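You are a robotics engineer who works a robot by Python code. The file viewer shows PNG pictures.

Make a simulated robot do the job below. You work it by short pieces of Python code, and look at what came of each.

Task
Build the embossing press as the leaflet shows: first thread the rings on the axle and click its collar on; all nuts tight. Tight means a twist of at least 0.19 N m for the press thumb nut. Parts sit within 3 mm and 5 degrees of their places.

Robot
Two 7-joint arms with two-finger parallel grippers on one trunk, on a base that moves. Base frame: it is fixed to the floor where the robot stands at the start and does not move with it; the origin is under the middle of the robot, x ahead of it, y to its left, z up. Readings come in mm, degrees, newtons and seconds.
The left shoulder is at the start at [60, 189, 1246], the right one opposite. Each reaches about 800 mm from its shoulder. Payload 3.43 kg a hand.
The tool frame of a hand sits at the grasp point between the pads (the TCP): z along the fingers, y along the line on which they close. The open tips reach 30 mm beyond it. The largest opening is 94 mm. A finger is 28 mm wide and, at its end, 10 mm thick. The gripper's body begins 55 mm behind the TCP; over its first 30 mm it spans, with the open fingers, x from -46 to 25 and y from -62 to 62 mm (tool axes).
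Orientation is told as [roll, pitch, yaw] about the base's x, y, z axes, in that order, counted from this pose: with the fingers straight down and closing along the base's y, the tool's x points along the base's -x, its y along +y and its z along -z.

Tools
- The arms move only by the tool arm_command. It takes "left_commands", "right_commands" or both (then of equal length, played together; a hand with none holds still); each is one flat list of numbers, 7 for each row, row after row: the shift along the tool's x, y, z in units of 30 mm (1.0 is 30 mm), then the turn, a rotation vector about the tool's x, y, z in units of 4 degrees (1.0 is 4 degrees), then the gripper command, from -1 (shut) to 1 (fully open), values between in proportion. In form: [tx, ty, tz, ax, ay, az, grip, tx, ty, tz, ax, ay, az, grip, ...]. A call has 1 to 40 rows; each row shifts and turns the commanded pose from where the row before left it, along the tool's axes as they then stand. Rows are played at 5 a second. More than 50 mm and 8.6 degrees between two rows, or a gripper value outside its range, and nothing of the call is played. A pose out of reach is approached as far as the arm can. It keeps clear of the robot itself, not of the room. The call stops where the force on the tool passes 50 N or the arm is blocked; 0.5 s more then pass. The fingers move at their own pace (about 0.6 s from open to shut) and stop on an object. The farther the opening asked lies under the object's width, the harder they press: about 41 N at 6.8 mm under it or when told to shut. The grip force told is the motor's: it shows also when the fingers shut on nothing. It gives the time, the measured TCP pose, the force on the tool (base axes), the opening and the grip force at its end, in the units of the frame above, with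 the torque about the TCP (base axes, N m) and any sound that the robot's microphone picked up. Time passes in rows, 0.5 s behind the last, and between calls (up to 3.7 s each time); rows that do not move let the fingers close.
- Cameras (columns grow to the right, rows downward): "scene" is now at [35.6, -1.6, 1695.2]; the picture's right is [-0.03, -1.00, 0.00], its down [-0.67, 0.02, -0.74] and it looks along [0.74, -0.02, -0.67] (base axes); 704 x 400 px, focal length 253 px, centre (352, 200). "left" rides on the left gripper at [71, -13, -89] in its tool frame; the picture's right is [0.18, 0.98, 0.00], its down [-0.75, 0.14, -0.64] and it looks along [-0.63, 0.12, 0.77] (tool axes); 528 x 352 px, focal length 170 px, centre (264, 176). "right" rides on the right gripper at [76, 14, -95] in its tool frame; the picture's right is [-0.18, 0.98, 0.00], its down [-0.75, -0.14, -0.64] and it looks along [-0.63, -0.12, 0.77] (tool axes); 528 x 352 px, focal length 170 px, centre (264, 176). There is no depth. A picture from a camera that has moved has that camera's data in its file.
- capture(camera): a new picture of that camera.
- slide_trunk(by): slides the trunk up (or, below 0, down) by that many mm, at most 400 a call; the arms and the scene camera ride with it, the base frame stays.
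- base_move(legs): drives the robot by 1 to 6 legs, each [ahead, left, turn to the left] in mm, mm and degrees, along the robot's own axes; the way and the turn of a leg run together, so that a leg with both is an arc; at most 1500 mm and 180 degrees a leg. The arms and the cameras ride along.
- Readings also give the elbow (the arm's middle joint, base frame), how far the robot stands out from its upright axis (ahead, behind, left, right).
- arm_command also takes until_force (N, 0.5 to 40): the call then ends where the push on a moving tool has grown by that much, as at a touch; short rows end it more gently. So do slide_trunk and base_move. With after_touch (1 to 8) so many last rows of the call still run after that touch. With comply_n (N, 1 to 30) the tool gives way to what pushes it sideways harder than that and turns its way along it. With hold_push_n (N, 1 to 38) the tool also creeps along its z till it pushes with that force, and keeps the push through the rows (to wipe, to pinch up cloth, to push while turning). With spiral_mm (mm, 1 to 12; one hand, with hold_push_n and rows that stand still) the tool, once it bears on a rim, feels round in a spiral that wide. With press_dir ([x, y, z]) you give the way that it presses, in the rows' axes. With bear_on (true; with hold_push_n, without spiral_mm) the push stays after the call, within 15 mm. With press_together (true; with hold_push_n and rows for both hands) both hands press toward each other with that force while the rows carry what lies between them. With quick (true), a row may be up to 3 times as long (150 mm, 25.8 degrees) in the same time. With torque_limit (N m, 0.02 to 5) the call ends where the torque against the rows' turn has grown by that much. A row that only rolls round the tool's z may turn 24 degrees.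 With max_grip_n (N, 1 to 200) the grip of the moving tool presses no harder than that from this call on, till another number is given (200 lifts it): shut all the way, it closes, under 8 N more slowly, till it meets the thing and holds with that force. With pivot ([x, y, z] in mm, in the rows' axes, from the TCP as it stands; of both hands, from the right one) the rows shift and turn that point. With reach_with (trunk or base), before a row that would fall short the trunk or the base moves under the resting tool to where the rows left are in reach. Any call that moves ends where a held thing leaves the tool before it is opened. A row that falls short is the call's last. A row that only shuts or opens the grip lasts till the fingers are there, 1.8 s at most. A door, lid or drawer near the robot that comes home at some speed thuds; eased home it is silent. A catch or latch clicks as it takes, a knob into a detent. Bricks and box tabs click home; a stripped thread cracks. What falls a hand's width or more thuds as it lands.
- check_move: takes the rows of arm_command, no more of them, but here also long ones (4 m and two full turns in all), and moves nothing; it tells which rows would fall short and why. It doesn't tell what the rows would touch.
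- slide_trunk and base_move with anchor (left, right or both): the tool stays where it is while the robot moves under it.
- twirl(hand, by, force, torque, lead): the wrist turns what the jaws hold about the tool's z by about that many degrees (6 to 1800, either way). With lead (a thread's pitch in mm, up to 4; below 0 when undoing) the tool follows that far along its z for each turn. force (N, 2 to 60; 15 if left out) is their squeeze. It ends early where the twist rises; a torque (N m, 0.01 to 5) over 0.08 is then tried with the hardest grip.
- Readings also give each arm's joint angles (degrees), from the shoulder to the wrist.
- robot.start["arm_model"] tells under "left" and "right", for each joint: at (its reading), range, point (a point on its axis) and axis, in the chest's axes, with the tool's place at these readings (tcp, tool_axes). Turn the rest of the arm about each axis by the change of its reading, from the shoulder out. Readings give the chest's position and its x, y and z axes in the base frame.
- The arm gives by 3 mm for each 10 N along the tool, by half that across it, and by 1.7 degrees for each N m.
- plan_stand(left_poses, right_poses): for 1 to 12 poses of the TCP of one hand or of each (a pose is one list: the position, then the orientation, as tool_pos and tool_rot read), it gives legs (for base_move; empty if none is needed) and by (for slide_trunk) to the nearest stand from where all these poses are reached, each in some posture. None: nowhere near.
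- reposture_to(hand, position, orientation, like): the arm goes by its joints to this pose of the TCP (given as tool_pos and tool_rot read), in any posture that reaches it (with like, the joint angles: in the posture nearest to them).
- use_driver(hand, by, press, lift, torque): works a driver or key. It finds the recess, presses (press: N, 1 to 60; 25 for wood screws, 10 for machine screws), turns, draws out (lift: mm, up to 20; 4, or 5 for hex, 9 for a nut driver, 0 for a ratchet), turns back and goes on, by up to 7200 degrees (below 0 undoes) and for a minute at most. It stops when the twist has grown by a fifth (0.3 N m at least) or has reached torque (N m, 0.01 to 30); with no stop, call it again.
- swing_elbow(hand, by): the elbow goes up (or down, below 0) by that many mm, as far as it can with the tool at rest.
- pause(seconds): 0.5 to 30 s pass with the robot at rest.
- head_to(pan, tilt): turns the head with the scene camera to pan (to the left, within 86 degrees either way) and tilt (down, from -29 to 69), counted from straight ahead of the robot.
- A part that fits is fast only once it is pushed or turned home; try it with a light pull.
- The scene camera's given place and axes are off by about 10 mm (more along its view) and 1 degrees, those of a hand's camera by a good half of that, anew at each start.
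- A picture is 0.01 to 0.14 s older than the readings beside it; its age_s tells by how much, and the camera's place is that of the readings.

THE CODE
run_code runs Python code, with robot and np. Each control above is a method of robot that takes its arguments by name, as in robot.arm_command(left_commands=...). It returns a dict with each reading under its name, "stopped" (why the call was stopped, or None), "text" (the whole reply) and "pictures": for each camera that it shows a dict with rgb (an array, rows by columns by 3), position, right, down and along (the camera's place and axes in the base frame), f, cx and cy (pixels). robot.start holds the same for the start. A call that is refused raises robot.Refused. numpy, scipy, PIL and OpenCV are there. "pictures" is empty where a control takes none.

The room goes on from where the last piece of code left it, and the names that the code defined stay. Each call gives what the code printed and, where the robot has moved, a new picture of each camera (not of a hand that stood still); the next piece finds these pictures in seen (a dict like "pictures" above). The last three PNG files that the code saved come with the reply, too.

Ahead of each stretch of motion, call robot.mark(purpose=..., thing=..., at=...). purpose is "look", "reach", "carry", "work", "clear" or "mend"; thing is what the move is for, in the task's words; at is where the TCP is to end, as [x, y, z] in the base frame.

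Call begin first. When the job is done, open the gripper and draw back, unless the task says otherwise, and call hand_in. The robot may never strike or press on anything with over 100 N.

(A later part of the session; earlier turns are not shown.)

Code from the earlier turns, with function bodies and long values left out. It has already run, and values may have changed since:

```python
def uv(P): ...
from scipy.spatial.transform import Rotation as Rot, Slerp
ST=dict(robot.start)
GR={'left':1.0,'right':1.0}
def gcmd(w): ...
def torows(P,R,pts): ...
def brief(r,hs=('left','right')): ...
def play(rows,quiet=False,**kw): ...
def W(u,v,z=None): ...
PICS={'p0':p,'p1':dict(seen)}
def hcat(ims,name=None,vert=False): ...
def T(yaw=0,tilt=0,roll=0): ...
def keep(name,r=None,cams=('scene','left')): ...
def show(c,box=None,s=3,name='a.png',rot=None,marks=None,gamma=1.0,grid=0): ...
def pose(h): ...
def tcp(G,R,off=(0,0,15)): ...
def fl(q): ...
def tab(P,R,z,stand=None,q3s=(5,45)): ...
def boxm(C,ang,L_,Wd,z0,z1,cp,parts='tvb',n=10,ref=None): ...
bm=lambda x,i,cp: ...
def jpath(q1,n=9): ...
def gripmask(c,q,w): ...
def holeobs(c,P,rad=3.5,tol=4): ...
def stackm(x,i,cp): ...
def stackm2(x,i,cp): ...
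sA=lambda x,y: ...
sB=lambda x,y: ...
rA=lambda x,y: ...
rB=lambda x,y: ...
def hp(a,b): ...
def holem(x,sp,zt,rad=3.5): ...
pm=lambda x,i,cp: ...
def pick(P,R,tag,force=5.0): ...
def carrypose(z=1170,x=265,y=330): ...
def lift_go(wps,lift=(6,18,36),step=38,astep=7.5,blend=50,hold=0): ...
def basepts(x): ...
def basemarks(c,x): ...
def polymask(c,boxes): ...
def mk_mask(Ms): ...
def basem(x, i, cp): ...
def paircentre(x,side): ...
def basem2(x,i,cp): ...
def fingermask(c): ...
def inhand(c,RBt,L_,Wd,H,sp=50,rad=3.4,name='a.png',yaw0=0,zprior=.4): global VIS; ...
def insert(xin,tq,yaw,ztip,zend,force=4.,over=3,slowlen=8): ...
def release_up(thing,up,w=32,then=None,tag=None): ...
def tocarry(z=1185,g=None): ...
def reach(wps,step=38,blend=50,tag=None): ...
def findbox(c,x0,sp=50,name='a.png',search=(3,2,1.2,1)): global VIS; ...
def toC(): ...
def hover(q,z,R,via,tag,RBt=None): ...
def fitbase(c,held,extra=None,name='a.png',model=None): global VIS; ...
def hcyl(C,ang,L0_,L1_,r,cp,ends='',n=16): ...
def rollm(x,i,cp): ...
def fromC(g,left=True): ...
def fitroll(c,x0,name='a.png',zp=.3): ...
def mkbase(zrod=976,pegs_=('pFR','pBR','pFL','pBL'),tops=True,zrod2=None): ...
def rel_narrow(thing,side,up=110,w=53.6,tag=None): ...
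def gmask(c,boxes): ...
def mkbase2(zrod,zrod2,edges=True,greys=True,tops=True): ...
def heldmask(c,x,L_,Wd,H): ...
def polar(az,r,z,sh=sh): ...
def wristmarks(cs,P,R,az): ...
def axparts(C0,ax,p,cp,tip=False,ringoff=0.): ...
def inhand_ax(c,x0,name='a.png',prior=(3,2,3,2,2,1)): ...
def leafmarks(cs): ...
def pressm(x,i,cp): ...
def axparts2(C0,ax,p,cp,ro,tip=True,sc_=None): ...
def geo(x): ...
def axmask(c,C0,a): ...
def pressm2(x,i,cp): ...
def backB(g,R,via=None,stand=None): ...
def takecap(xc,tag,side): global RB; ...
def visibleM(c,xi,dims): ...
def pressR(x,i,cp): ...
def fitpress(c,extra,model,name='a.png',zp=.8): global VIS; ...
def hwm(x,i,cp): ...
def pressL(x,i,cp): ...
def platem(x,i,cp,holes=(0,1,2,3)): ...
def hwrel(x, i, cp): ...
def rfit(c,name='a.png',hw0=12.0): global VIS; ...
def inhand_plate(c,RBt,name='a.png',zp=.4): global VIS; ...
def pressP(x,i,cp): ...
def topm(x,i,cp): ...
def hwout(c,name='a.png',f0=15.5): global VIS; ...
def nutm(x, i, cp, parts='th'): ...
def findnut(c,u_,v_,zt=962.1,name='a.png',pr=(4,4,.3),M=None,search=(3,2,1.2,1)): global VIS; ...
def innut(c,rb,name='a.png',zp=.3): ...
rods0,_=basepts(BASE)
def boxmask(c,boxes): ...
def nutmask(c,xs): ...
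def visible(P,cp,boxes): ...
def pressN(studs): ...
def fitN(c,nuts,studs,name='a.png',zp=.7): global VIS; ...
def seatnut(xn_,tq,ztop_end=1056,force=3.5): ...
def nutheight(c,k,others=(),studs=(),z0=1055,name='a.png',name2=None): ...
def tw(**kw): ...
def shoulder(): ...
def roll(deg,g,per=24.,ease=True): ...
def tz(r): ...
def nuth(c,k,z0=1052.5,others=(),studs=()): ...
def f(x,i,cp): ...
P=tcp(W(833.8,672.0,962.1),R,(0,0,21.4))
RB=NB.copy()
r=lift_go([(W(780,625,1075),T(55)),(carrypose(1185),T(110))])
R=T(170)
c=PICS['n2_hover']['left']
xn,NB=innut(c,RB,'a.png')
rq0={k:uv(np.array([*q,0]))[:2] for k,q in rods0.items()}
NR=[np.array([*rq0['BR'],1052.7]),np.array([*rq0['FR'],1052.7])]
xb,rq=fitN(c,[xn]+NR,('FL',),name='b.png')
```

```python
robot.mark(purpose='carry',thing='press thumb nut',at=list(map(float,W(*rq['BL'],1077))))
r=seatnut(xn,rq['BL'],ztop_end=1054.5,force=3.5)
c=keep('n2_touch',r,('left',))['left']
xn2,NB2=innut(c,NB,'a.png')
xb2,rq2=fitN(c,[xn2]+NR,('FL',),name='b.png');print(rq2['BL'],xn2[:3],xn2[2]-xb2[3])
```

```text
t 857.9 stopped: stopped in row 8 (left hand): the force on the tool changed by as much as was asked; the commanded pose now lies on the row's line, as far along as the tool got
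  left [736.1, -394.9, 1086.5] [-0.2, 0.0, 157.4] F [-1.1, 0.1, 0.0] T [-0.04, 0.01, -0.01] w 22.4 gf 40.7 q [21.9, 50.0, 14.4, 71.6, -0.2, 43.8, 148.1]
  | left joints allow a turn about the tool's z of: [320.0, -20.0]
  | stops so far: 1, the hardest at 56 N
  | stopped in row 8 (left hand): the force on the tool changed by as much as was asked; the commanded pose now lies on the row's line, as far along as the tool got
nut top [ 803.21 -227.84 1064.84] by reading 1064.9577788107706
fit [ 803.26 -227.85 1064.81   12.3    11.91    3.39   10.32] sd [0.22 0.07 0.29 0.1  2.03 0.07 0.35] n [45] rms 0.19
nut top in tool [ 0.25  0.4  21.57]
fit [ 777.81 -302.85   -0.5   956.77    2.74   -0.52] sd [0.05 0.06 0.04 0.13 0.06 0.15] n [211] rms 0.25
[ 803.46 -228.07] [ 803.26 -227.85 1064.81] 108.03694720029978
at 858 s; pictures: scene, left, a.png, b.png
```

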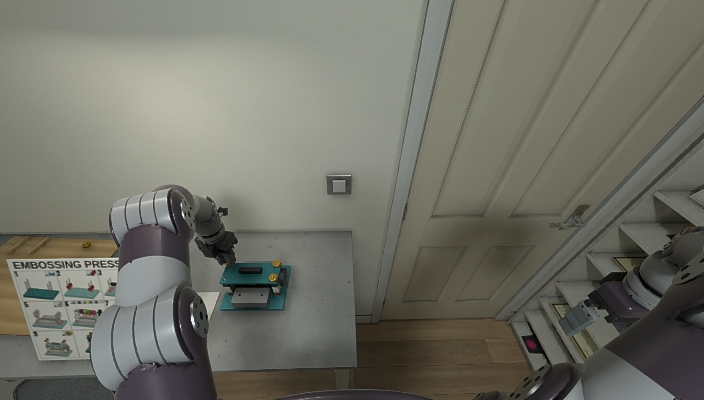

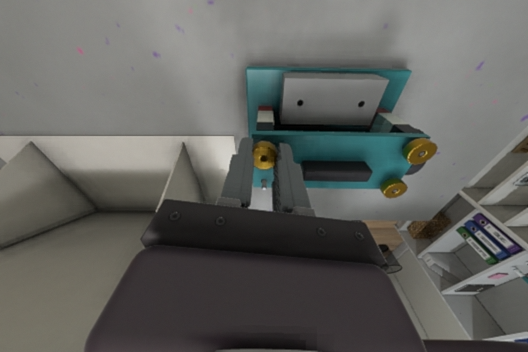

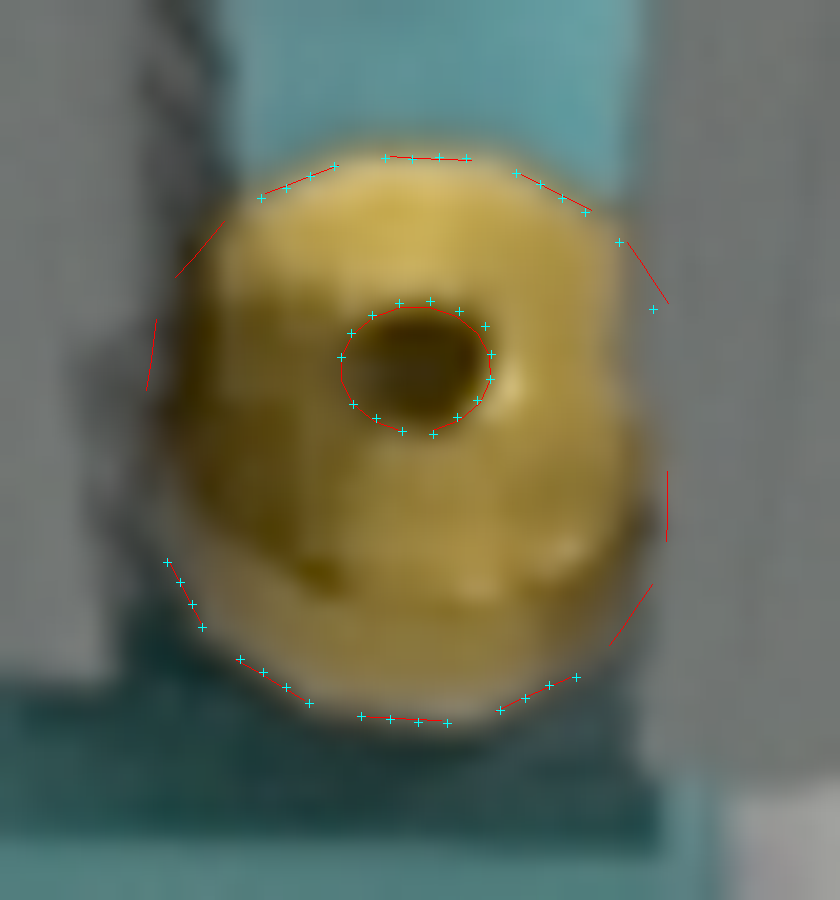

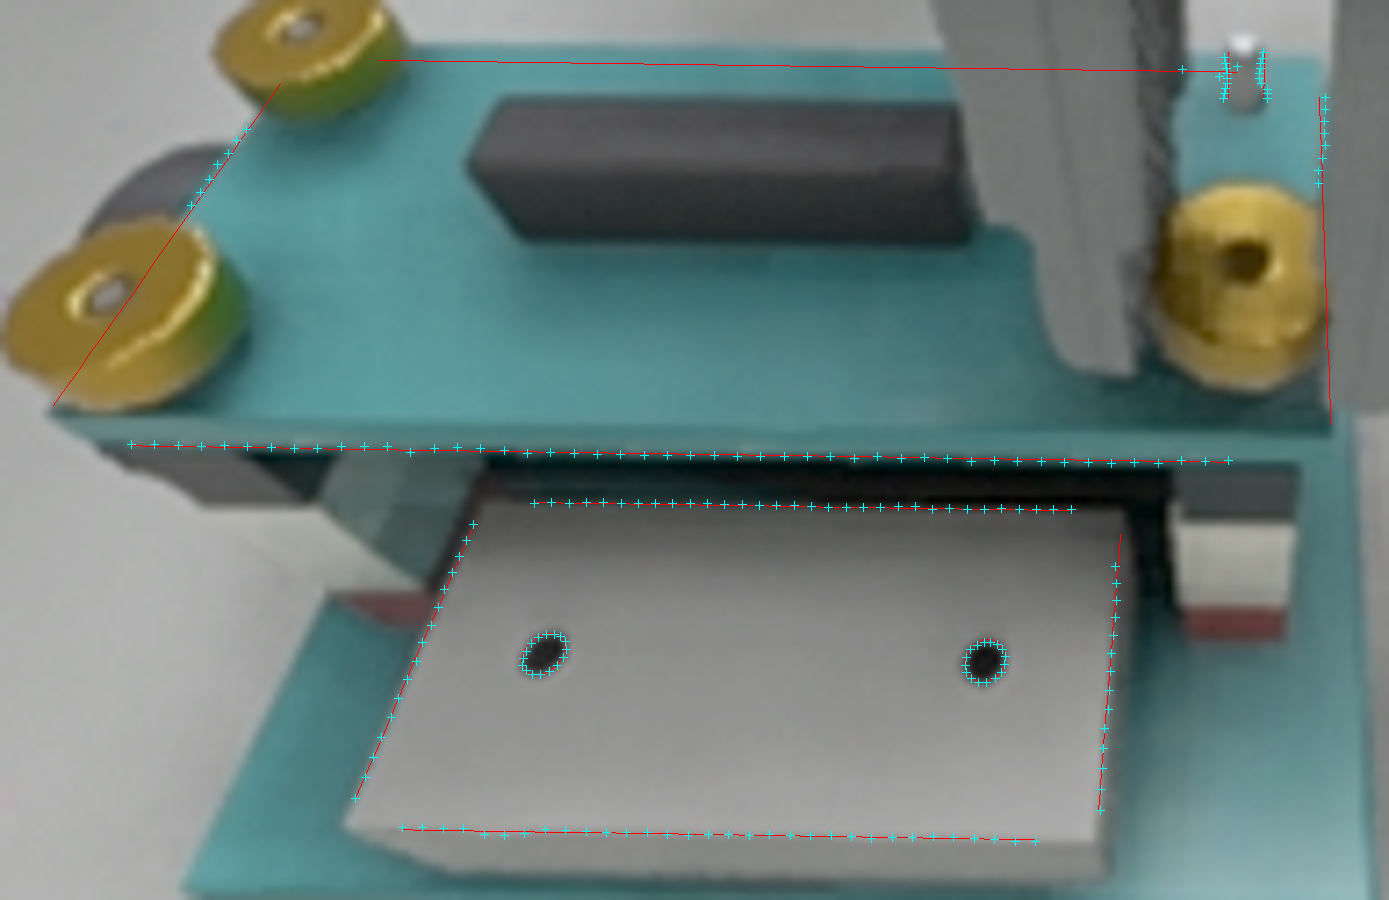

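```python
robot.mark(purpose='work',thing='press thumb nut',at=list(map(float,W(803.6,-228,1077))))
r=play({'left':[[0,0,0,0,0,0,-1]]*3},hold_push_n=5,spiral_mm=2)
c=keep('n2_touch2',r,('left',))['left']
xn2,NB2=innut(c,NB,'a.png')
xb2,rq2=fitN(c,[xn2]+NR,('FL',),name='b.png');print(rq2['BL'],xn2[:3],xn2[2]-xb2[3])
```

```text
t 865.2 stopped: stopped in row 3 (left hand): it sank and bears again, or is held from two sides; the commanded pose is now the measured one
  left [734.6, -395.6, 1077.0] [-0.3, 0.2, 157.0] F [0.2, 3.3, 0.8] T [-0.03, -0.05, -0.02] w 22.4 gf 40.8 q [21.8, 50.4, 15.3, 71.8, -0.3, 41.9, 147.8]
  | left joints allow a turn about the tool's z of: [320.0, -20.0]
  | the left tool went since the first touch: [-0.2, -0.1, -0.1]
  | stops so far: 1, the hardest at 56 N
  | stopped in row 3 (left hand): it sank and bears again, or is held from two sides; the commanded pose is now the measured one
fit [ 804.89 -228.17 1055.13   12.43   10.93    3.11   10.08] sd [0.22 0.08 0.29 0.1  2.08 0.08 0.39] n [44] rms 0.19
nut top in tool [ 0.25  0.12 21.57]
fit [ 780.45 -302.5    -0.31  956.66   -1.54   -0.78] sd [0.04 0.05 0.03 0.1  0.06 0.12] n [233] rms 0.21
[ 805.86 -227.64] [ 804.89 -228.17 1055.13] 98.47267030476962
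at 865 s; pictures: scene, left, a.png, b.png
```

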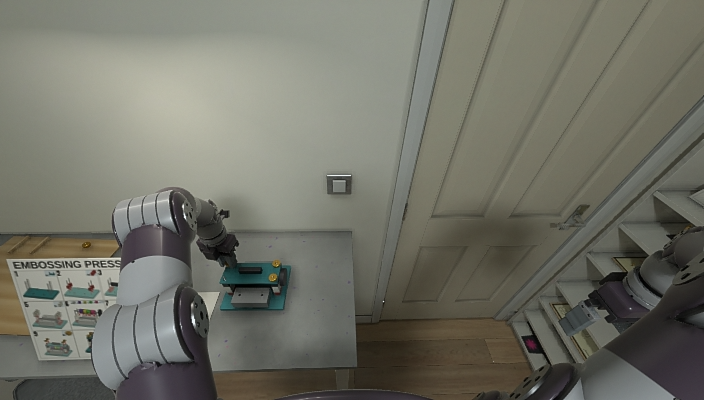

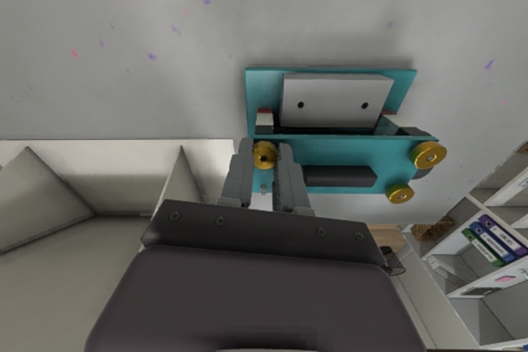

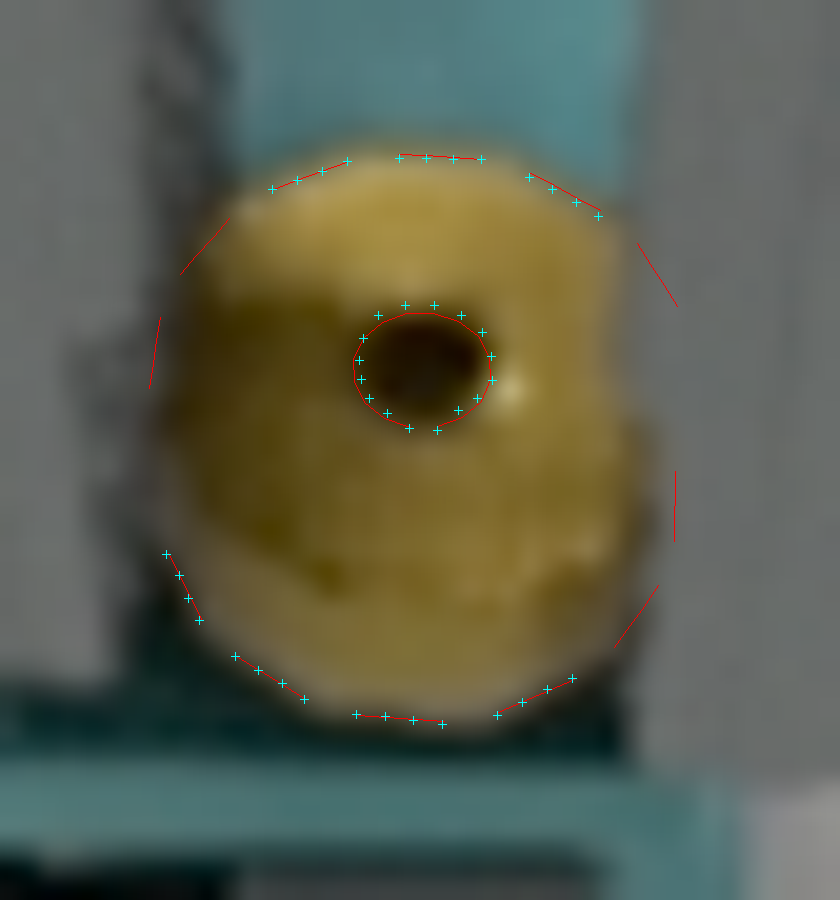

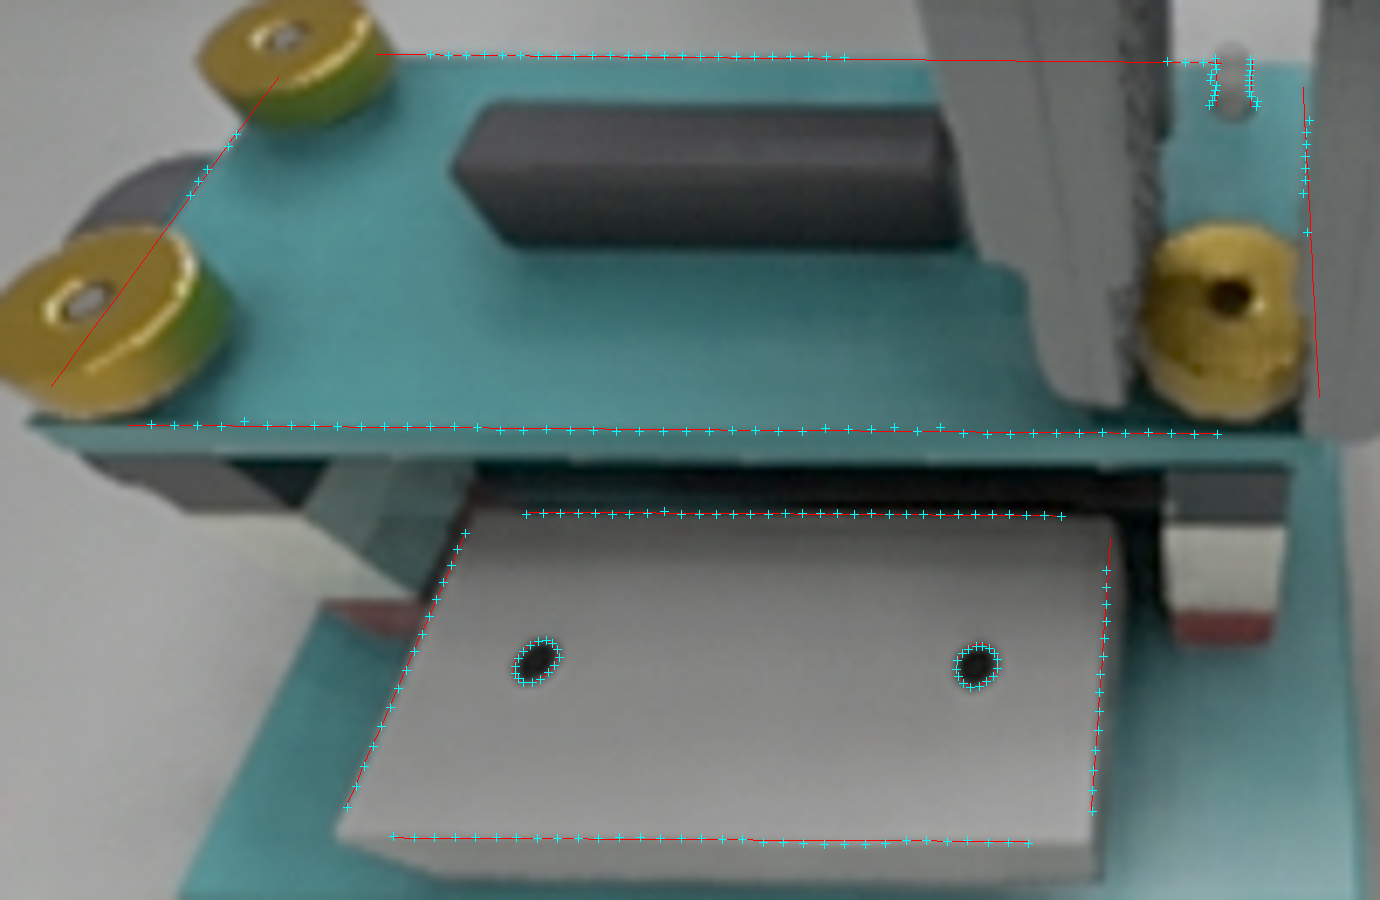

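```python
def heading():
    R=pose('left')[1];x=-R[:,0];return (np.degrees(np.arctan2(x[1],x[0]))+12.5+90)%360-90
def rollrows(deg,g,dz=0.,per=24.):
    rows=roll(deg,g,per)
    for w in rows: w[2]=float(dz*(w[5]*4/deg)/30.)
    return rows
print(heading())
robot.mark(purpose='work',thing='press thumb nut',at=list(map(float,W(803.6,-228,1074))))
deg=heading()-10
rows=rollrows(deg,-1,dz=0.7+deg/360*1.25)
try:
    r=play({'left':rows},torque_limit=0.15,pivot=[0.9,0.2,0.])
except robot.Refused as e:
    print('REF',e)
print(heading())
c=keep('n2_s1',r,('left',))['left']
h=nutheight(c,'BL',NR,(),z0=1055,name2='b.png')
```

```text
169.46345580427072
t 867.1 stopped: None
  left [736.1, -395.2, 1077.3] [0.2, -0.7, -2.5] F [0.1, 3.9, 0.5] T [0.07, 0.01, 0.01] w 22.3 gf 41.7 q [21.7, 50.3, 16.2, 70.7, -0.1, 42.1, -11.8]
  | left joints allow a turn about the tool's z of: [160.0, -180.0]
  | stops so far: 1, the hardest at 56 N
9.94034306697614
fit [ 805.82 -226.48 1055.     12.53    4.28    3.04    9.44] sd [0.09 0.08 0.05 0.1  2.6  0.07 0.38] n [44] rms 0.17
fit [ 778.78 -300.81   -0.46  957.34   -0.87   -0.02] sd [0.06 0.06 0.04 0.07 0.06 0.08] n [135] rms 0.25
BL nut top over base top 99.34 side miss 0.94 | stud in tool [ 1.44  0.04 19.42]
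at 867 s; pictures: scene, left, b.png
```

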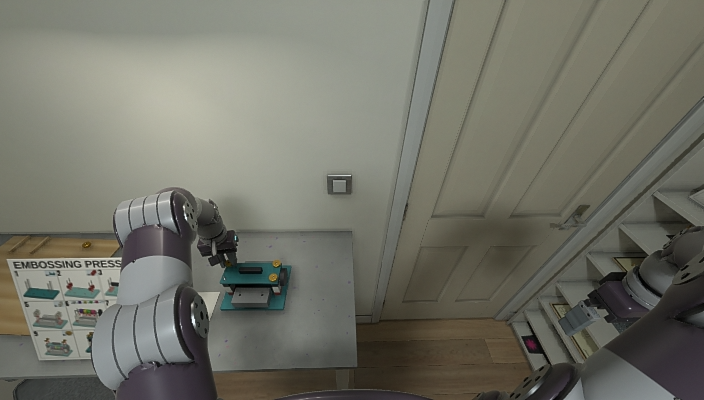

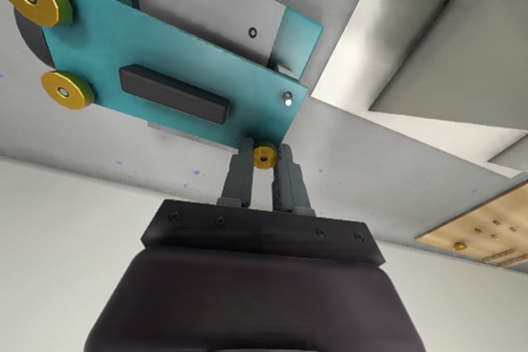

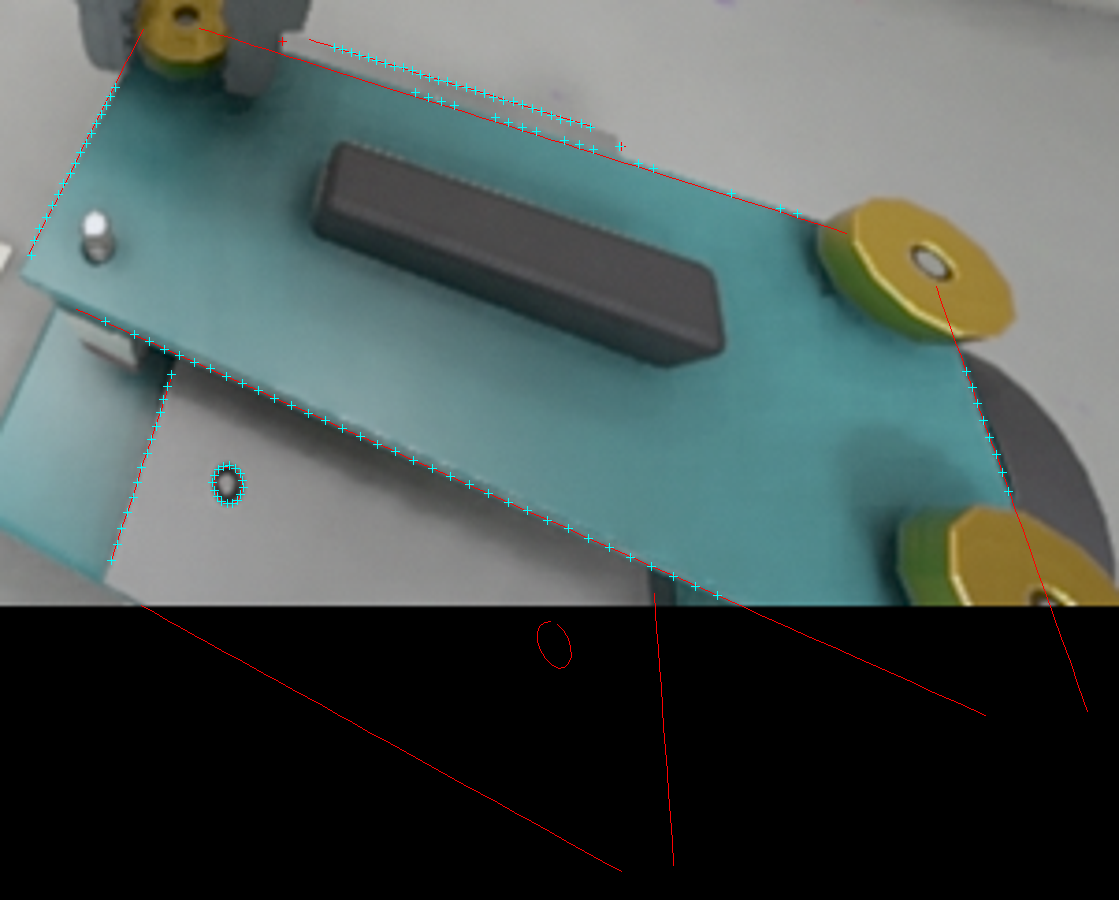

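```python
def back(to=183,shift=(0,0,0),w=35):
    Pt,Rt=pose('left');g=gcmd(w);deg=heading()-to
    rr=roll(deg,g);cum=np.cumsum([x[5]*4 for x in rr])
    pts=[(Pt+np.array(shift)*a/deg,Rt@Rot.from_euler('z',a,degrees=True).as_matrix(),g) for a in cum]
    return play({'left':[[0,0,0,0,0,0,g]]+torows(Pt,Rt,pts)},quiet=True)
def fwd(to=9,dz=None,lim=0.1,f=15,per=24.):
    h0=heading();deg=h0-to
    rows=[[0,0,0,0,0,0,-1]]+rollrows(deg,-1,dz=deg/360*1.25 if dz is None else dz,per=per)
    r=play({'left':rows},torque_limit=lim,max_grip_n=f,quiet=True)
    print('t',r['t'],'turned',round(h0-heading(),1),'stop',r['stopped'],'| z',r['left_tool_pos'],'F',r['left_ft_force'],'T',r['left_wrist_torque'],'w',r['left_grip_width'],r['left_finger_force'])
    for l in r['text'].split('\n'):
        if 'sound' in l or 'heard' in l or 'crack' in l: print(l)
    return r
Pt,Rt=pose('left')
r=back(shift=Rt@np.array([1.0,0.2,0])+[0,0.6,0]);brief(r,('left',))
c=keep('n2_b1',r,('left',))['left'];nutheight(c,'BL',NR,('FL',),z0=1055.5)
r=fwd(dz=1.0)
c=keep('n2_s2',r,('left',))['left'];nutheight(c,'BL',NR,(),z0=1055.5)
if not r['stopped']:
    r=back();c=keep('n2_b2',r,('left',))['left'];nutheight(c,'BL',NR,('FL',),z0=1055)
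    r=fwd()
    c=keep('n2_s3',r,('left',))['left'];nutheight(c,'BL',NR,(),z0=1055)
```

```text
t 870.4 stopped: None
  left [734.2, -397.4, 1075.4] [-0.2, 0.4, 170.8] F [-0.2, 0.3, -0.7] T [-0.03, 0.0, 0.0] w 35.2 gf 0.0 q [21.8, 49.5, 17.7, 70.1, -0.1, 42.0, 161.5]
  | left joints allow a turn about the tool's z of: [330.0, -10.0]
  | stops so far: 1, the hardest at 56 N
fit [ 803.77 -229.7  1055.5    12.34    1.14    3.46   10.22] sd [0.09 0.05 0.05 0.06 1.6  0.08 0.31] n [63] rms 0.2
fit [ 779.29 -303.92   -0.36  957.35   -1.65   -0.38] sd [0.05 0.06 0.04 0.11 0.07 0.1 ] n [230] rms 0.22
BL nut top over base top 99.8 side miss 0.39 | stud in tool [ 0.62 -0.58 19.13]
t 873.8 turned 174.7 stop None | z [734.2, -397.0, 1075.2] F [-1.3, 0.9, 2.9] T [-0.08, 0.09, 0.04] w 22.7 12.3
fit [ 805.35 -227.17 1055.5    12.56    4.65    2.96    9.44] sd [0.09 0.08 0.05 0.1  2.32 0.06 0.34] n [43] rms 0.14
fit [ 778.27 -301.57   -0.71  958.34    0.44    0.08] sd [0.06 0.06 0.03 0.06 0.06 0.08] n [158] rms 0.21
BL nut top over base top 98.57 side miss 0.63 | stud in tool [-0.05 -0.06 19.27]
fit [ 803.63 -228.82 1055.     12.34    2.36    3.37   10.37] sd [0.08 0.05 0.05 0.06 1.62 0.07 0.29] n [64] rms 0.21
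fit [ 778.91 -302.88   -0.4   957.13   -1.44   -0.63] sd [0.04 0.06 0.04 0.1  0.07 0.11] n [226] rms 0.21
BL nut top over base top 99.29 side miss 0.57 | stud in tool [ 1.66 -0.93 18.52]
t 879.6 turned 174.5 stop None | z [736.6, -396.3, 1074.3] F [2.8, 2.6, 2.2] T [-0.04, -0.04, 0.01] w 22.6 11.9
fit [ 805.46 -226.91 1055.     12.66    4.84    3.04    8.96] sd [0.09 0.07 0.05 0.1  2.41 0.06 0.35] n [43] rms 0.12
fit [ 777.   -301.25   -0.45  960.44    0.37   -0.55] sd [0.08 0.07 0.03 0.08 0.07 0.09] n [144] rms 0.2
BL nut top over base top 98.14 side miss 1.36 | stud in tool [ 2.07 -0.32 16.39]
at 880 s; pictures: scene
```

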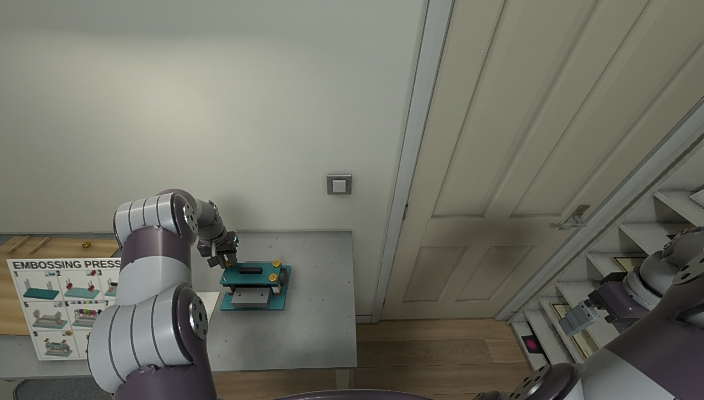

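```python
import io,contextlib
def nh(tag,r,k,others,studs,z0):
    c=keep(tag,r,('left',))['left']
    with contextlib.redirect_stdout(io.StringIO()): h,s=nutheight(c,k,others,studs,z0=z0)
    print('   ',tag,'height',round(h,2),'stud in tool',s);return h,s
for i in range(3,6):
    r=back(shift=(0,0,0.3));nh('n2_b%d'%i,r,'BL',NR,('FL',),1054.5)
    r=fwd()
    if r['stopped'] or tz(r)>0.07: break
c=keep('n2_s6',r,('left',))['left'];show(c,(150,60,400,220),s=5,name='a.png')
```

```text
n2_b3 height 98.82 stud in tool [ 1.18 -0.51 19.01]
t 885.9 turned 174.7 stop None | z [735.8, -396.1, 1073.2] F [3.2, 2.3, 0.2] T [-0.03, -0.08, 0.03] w 22.5 12.6
    n2_b4 height 97.26 stud in tool [ 0.92 -0.86 19.42]
t 891.9 turned 174.3 stop None | z [735.1, -395.0, 1073.2] F [1.6, 3.9, 3.2] T [0.09, -0.02, 0.03] w 22.7 12.5
    n2_b5 height 96.78 stud in tool [ 1.31 -0.76 18.89]
t 898.1 turned 174.7 stop None | z [735.1, -396.2, 1071.5] F [-0.1, 2.8, 0.2] T [-0.04, -0.05, -0.02] w 22.8 12.1
at 898 s; pictures: scene, a.png
```

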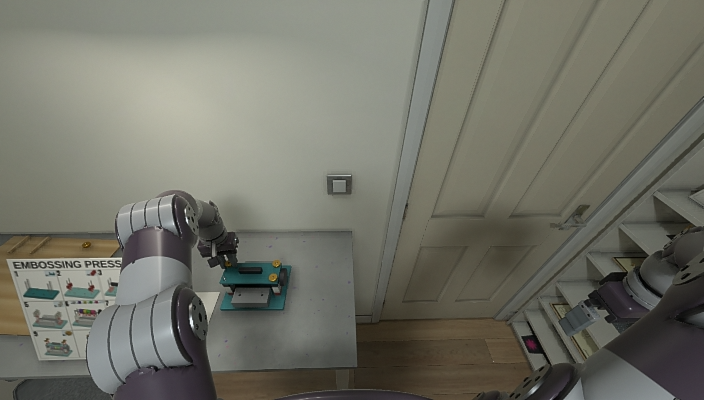

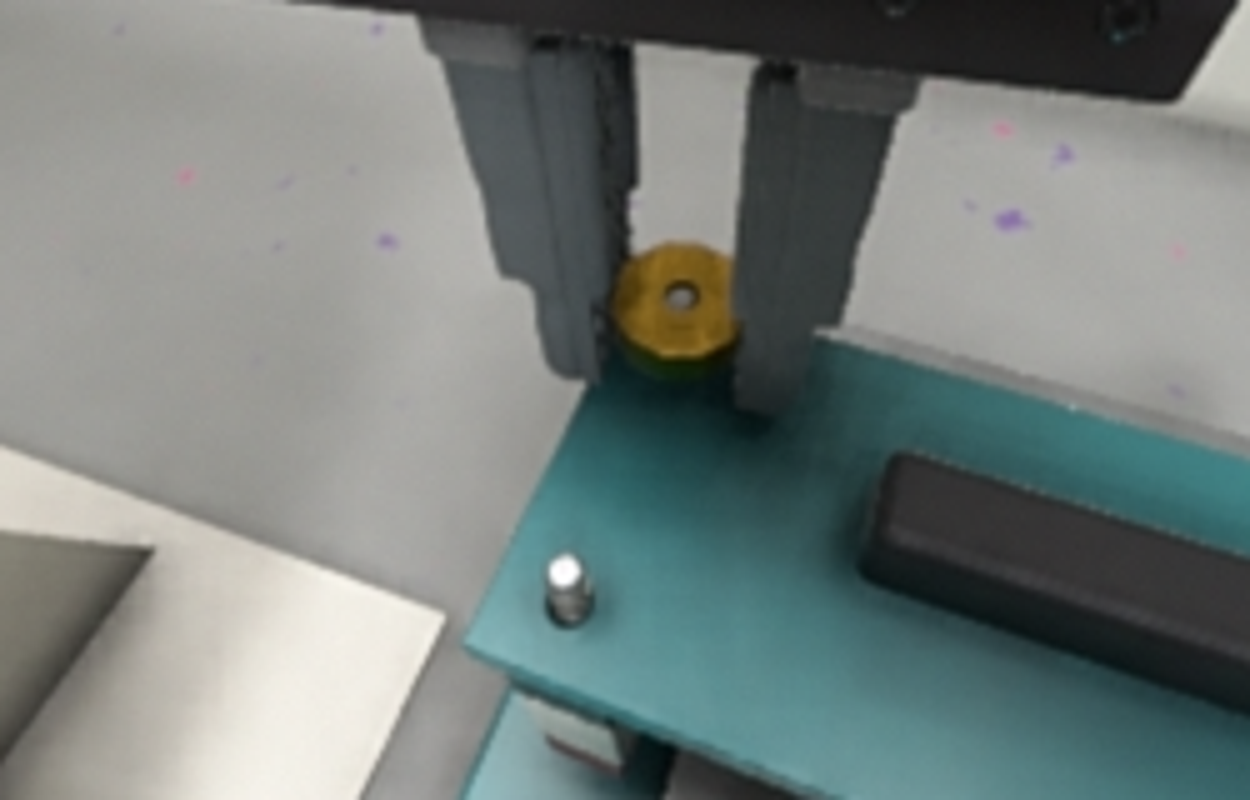

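```python
r=back(shift=(0,0.4,2.0));nh('n2_b6',r,'BL',NR,('FL',),1053.5)
r=fwd(per=12.,lim=0.1,f=18)
c=keep('n2_s7',r,('left',))['left'];show(c,(150,60,400,220),s=5,name='a.png');print(heading())
```

```text
n2_b6 height 96.98 stud in tool [ 0.61 -0.84 20.37]
t 905.2 turned 174.9 stop None | z [734.8, -396.5, 1072.9] F [1.1, 1.8, -0.2] T [0.0, -0.02, 0.01] w 22.7 15.2
8.78486236824682
at 905 s; pictures: scene, a.png
```

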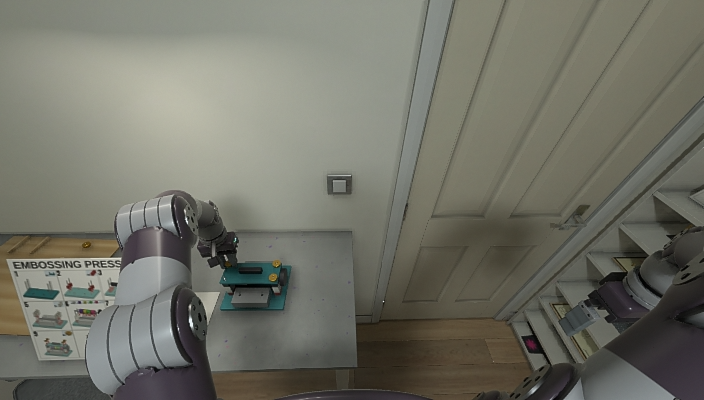

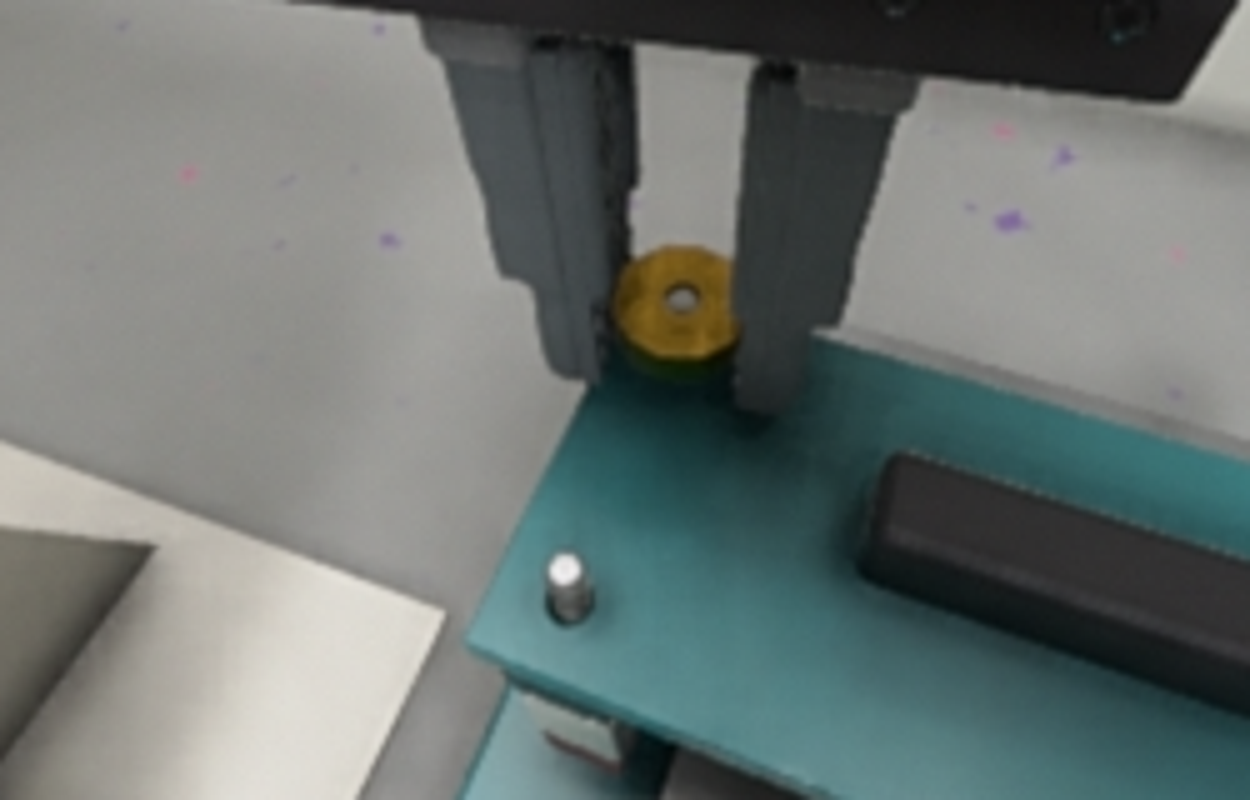

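```python
r=back(shift=(0,0,0.3));nh('n2_b7',r,'BL',NR,('FL',),1053)
r=fwd(per=12.,lim=0.1,f=18)
c=keep('n2_s8',r,('left',))['left'];show(c,(150,60,400,220),s=5,name='a.png');print(heading())
```

```text
n2_b7 height 96.91 stud in tool [ 0.58 -0.46 20.12]
t 912.2 turned 174.7 stop None | z [734.5, -395.6, 1073.1] F [2.8, 1.8, -0.1] T [-0.05, -0.07, 0.05] w 22.7 15.8
8.758515381940029
at 912 s; pictures: scene, a.png
```

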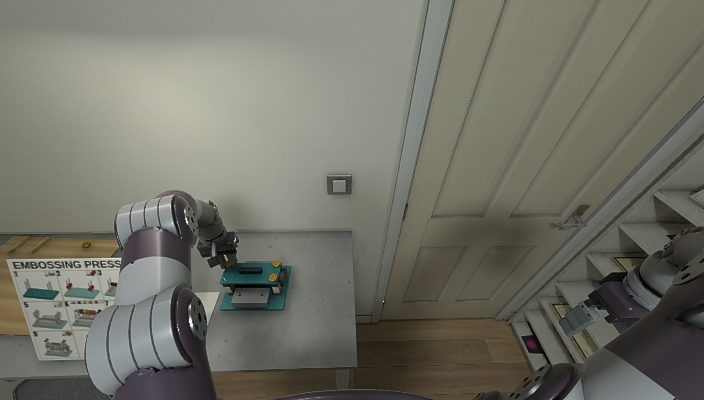

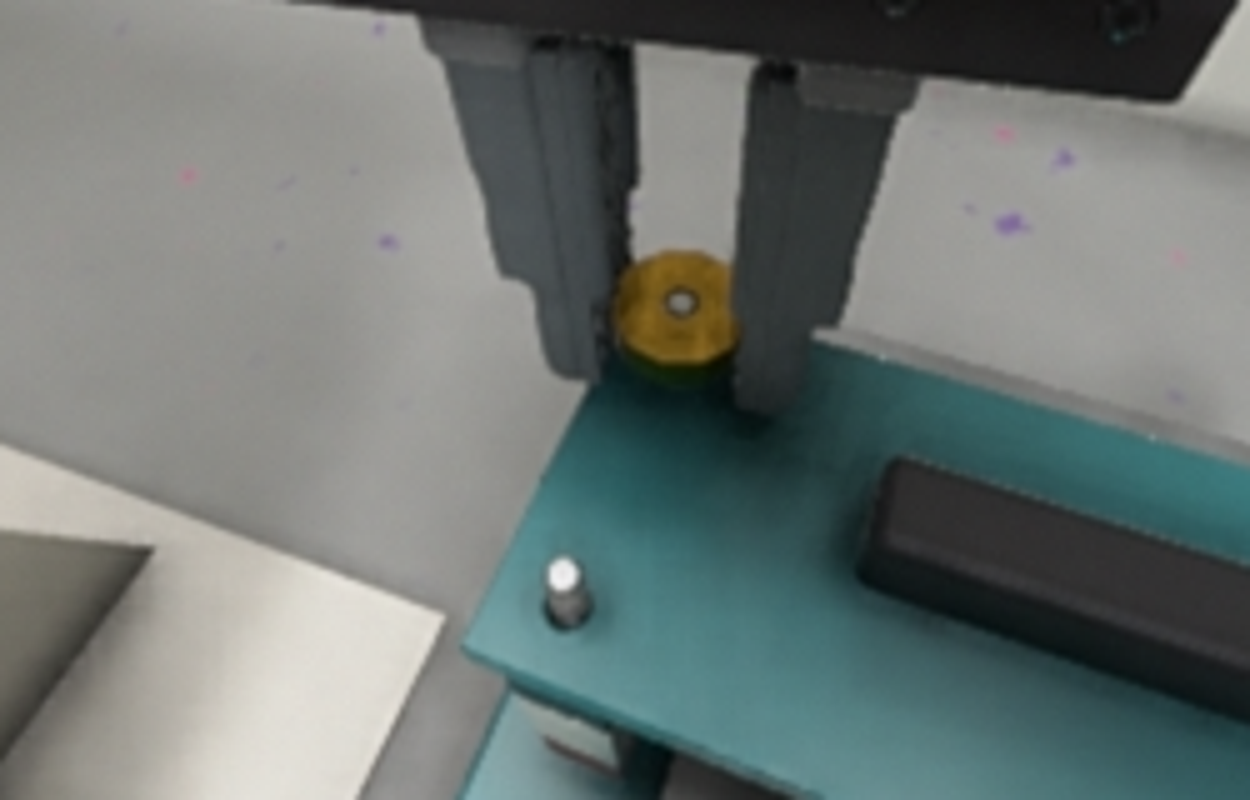

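```python
print(ST.get('t'),ST['left_tool_pos'],ST['left_tool_rot'],ST['left_grip_width'],heading(),GR)
print(list(PICS.keys())[-6:])
ims=[]
for k in ('n2_s1','n2_s3','n2_s6','n2_s7','n2_s8'):
    c=PICS[k]['left'];ims.append(show(c,(246,138,282,174),s=8,name=None))
ims2=[]
for k in ('n2_b1','n2_b3','n2_b5','n2_b6','n2_b7'):
    c=PICS[k]['left'];ims2.append(show(c,(246,138,282,174),s=8,name=None))
ims3=[]
for k in ('n1_t1','n1_t2','n1_t3','n3_t1','n3_t2'):
    c=PICS[k]['left'];ims3.append(show(c,(246,138,282,174),s=8,name=None))
hcat([hcat(ims),hcat(ims2),hcat(ims3)],'a.png',vert=True)
```

```text
912.2 [734.5, -395.6, 1073.1] [0.1, -0.6, -3.8] 22.7 8.758515381940029 {'left': -1, 'right': 1.0}
['n2_b5', 'n2_s6', 'n2_b6', 'n2_s7', 'n2_b7', 'n2_s8']
at 912 s; pictures: a.png
```

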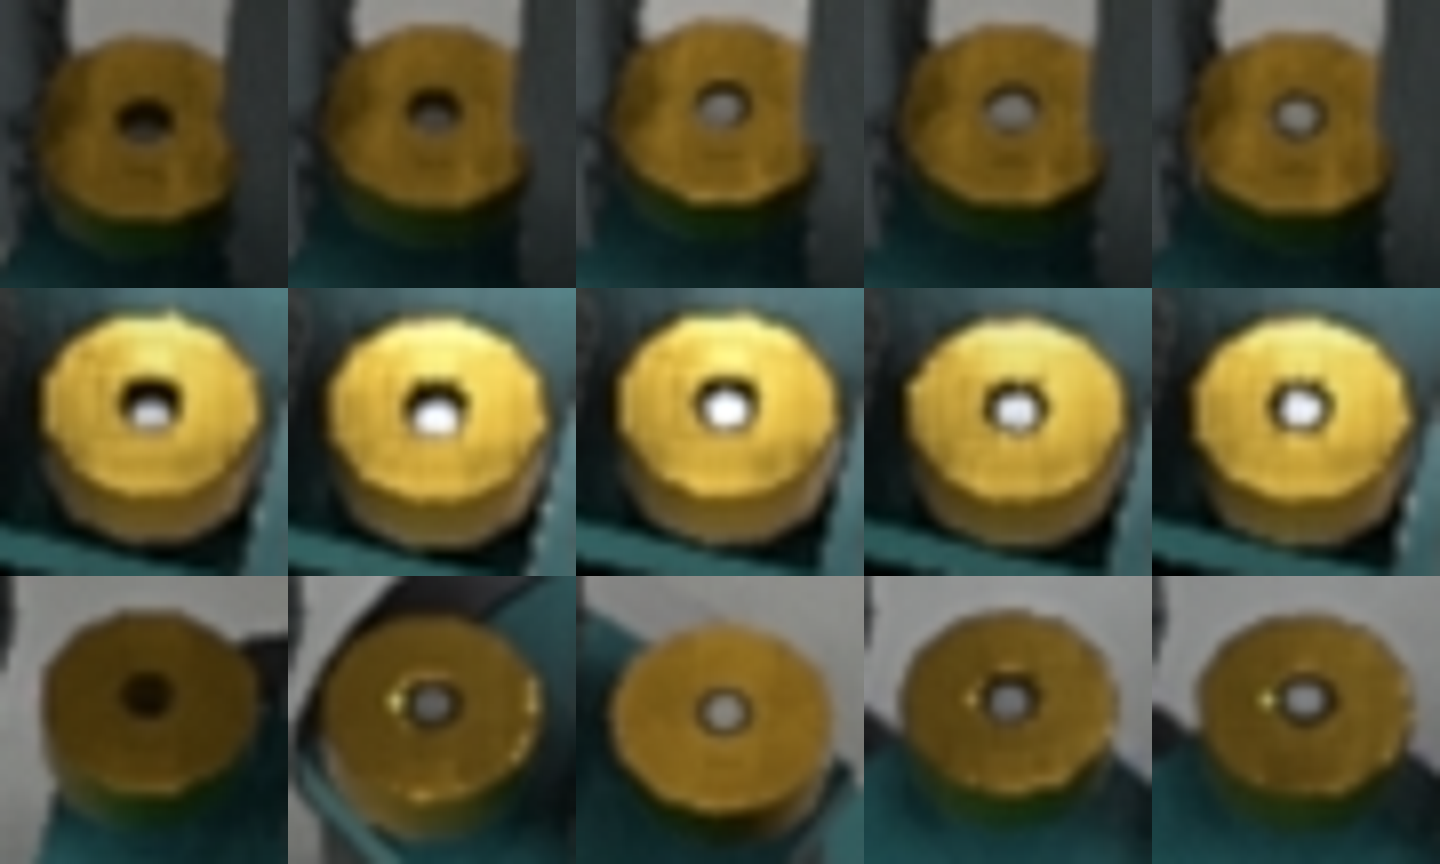

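```python
robot.mark(purpose='work',thing='press thumb nut',at=list(map(float,W(803.6,-228,1073))))
r=back(shift=(0.5,0.3,0.5));nh('n2_b8',r,'BL',NR,('FL',),1053)
r=fwd(per=10.,lim=0.1,f=18)
c=keep('n2_s9',r,('left',))['left'];print(heading())
hcat([show(PICS[k]['left'],(240,132,288,180),s=8,name=None) for k in ('n2_b7','n2_b8','n2_s9')],'a.png')
```

```text
n2_b8 height 96.22 stud in tool [ 0.26 -0.22 21.42]
t 917.4 turned 16.2 stop stopped in row 4 (left hand): the torque grew by the amount asked; the commanded pose is now the measured one | z [735.5, -396.8, 1074.5] F [0.8, 0.3, -0.5] T [-0.01, 0.0, 0.01] w 22.9 13.9
166.91327753345615
at 917 s; pictures: scene, left, a.png
```

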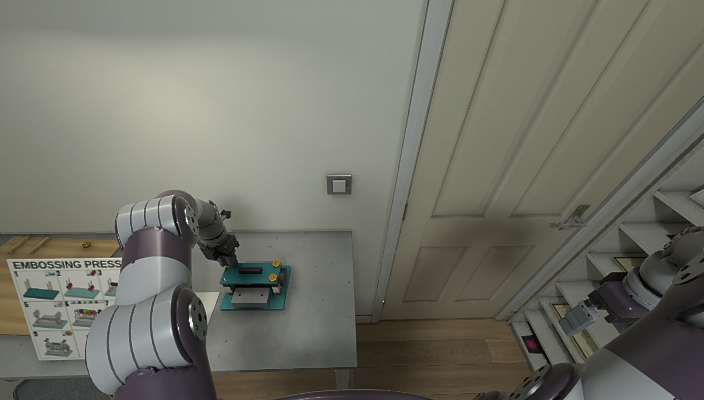

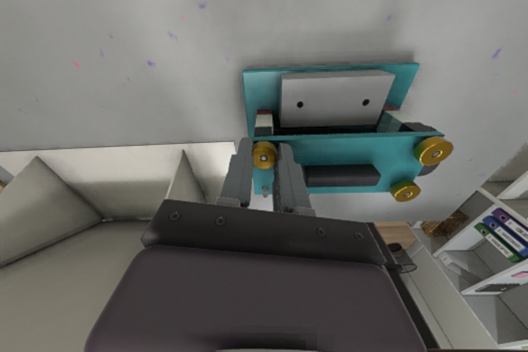

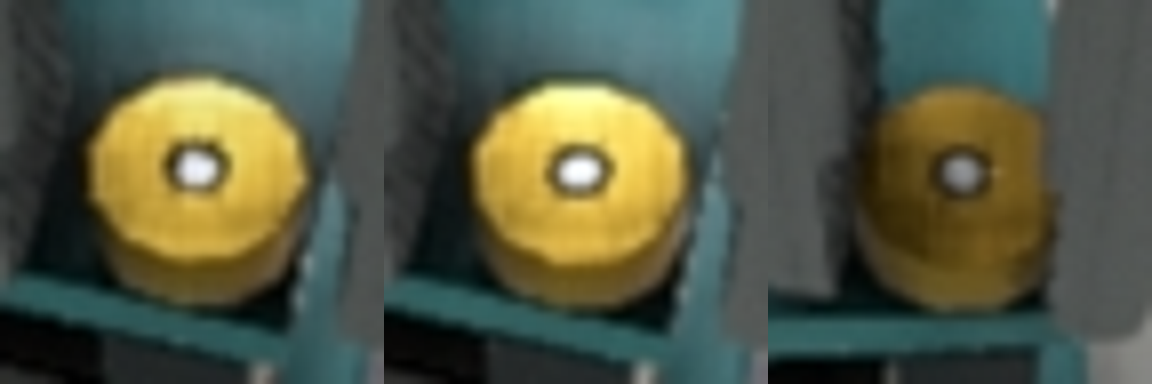

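```python
r=play({'left':[[0,0,0,0,0,0,-1]]*2},max_grip_n=200);print(heading())
h0=heading()
r=play({'left':roll(60,-1,per=2.,ease=False)},torque_limit=0.28);print('turned',h0-heading());print(r['text'])
c=keep('n2_tight',r,('left',))['left']
hcat([show(PICS[k]['left'],(240,132,288,180),s=8,name=None) for k in ('n2_s9','n2_tight')],'a.png')
```

```text
t 918.0 stopped: None
  left [735.5, -396.8, 1074.5] [-0.5, 0.1, 154.4] F [0.1, -0.1, -1.3] T [-0.03, 0.0, 0.1] w 22.4 gf 39.6 q [21.7, 47.5, 23.2, 65.3, -0.4, 43.6, 145.5]
  | left joints allow a turn about the tool's z of: [310.0, -20.0]
  | stops so far: 1, the hardest at 56 N
167.03859989754818
t 923.5 stopped: stopped in row 13 (left hand): the torque grew by the amount asked; the commanded pose is now the measured one
  left [735.6, -396.6, 1074.4] [-0.1, 0.4, 131.2] F [-1.2, 0.3, 1.1] T [0.02, 0.03, 0.05] w 22.4 gf 39.0 q [22.0, 47.6, 23.1, 65.2, 0.4, 43.7, 121.3]
  | left joints allow a turn about the tool's z of: [290.0, -50.0]
  | stops so far: 1, the hardest at 56 N
  | stopped in row 13 (left hand): the torque grew by the amount asked; the commanded pose is now the measured one
turned 23.439792902999898
t: 923.5
left_tool_pos: [735.6, -396.6, 1074.4]
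left_tool_rot: [-0.1, 0.4, 131.2]
left_ft_force: [-1.2, 0.3, 1.1]
left_wrist_torque: [0.02, 0.03, 0.05]
left_grip_width: 22.4
left_finger_force: 39.0
left_joint angles: [22.0, 47.6, 23.1, 65.2, 0.4, 43.7, 121.3]
left_elbow: [522.7, -428.9, 1450.1]
right_tool_pos: [271.5, -1154.4, 1286.4]
right_tool_rot: [-0.3, 0.1, -12.4]
right_ft_force: [-0.2, 0.3, 0.7]
right_wrist_torque: [-0.03, -0.01, -0.02]
right_grip_width: 93.9
right_finger_force: 0.2
right_joint angles: [59.0, -1.4, 21.9, 104.5, -0.2, 54.6, -59.0]
right_elbow: [192.9, -926.0, 1619.3]
left joints allow a turn about the tool's z of: [290.0, -50.0]
trunk travel left (down, up): [-896.0, 94.0]
robot x, y, heading: [148.8, -646.4, -12.6]
stands out: [615.0, 264.0, 426.0, 531.0]
chest position: [149.6, -647.9, 1323.8]
chest axes: [[0.9763, -0.2162, -0.0013], [0.2162, 0.9763, 0.0], [0.0013, -0.0003, 1.0]]
head pan, tilt: [-1.5, 42.0]
stops so far: 1, the hardest at 56 N
stopped in row 13 (left hand): the torque grew by the amount asked; the commanded pose is now the measured one
at 923 s; pictures: scene, left, a.png
```

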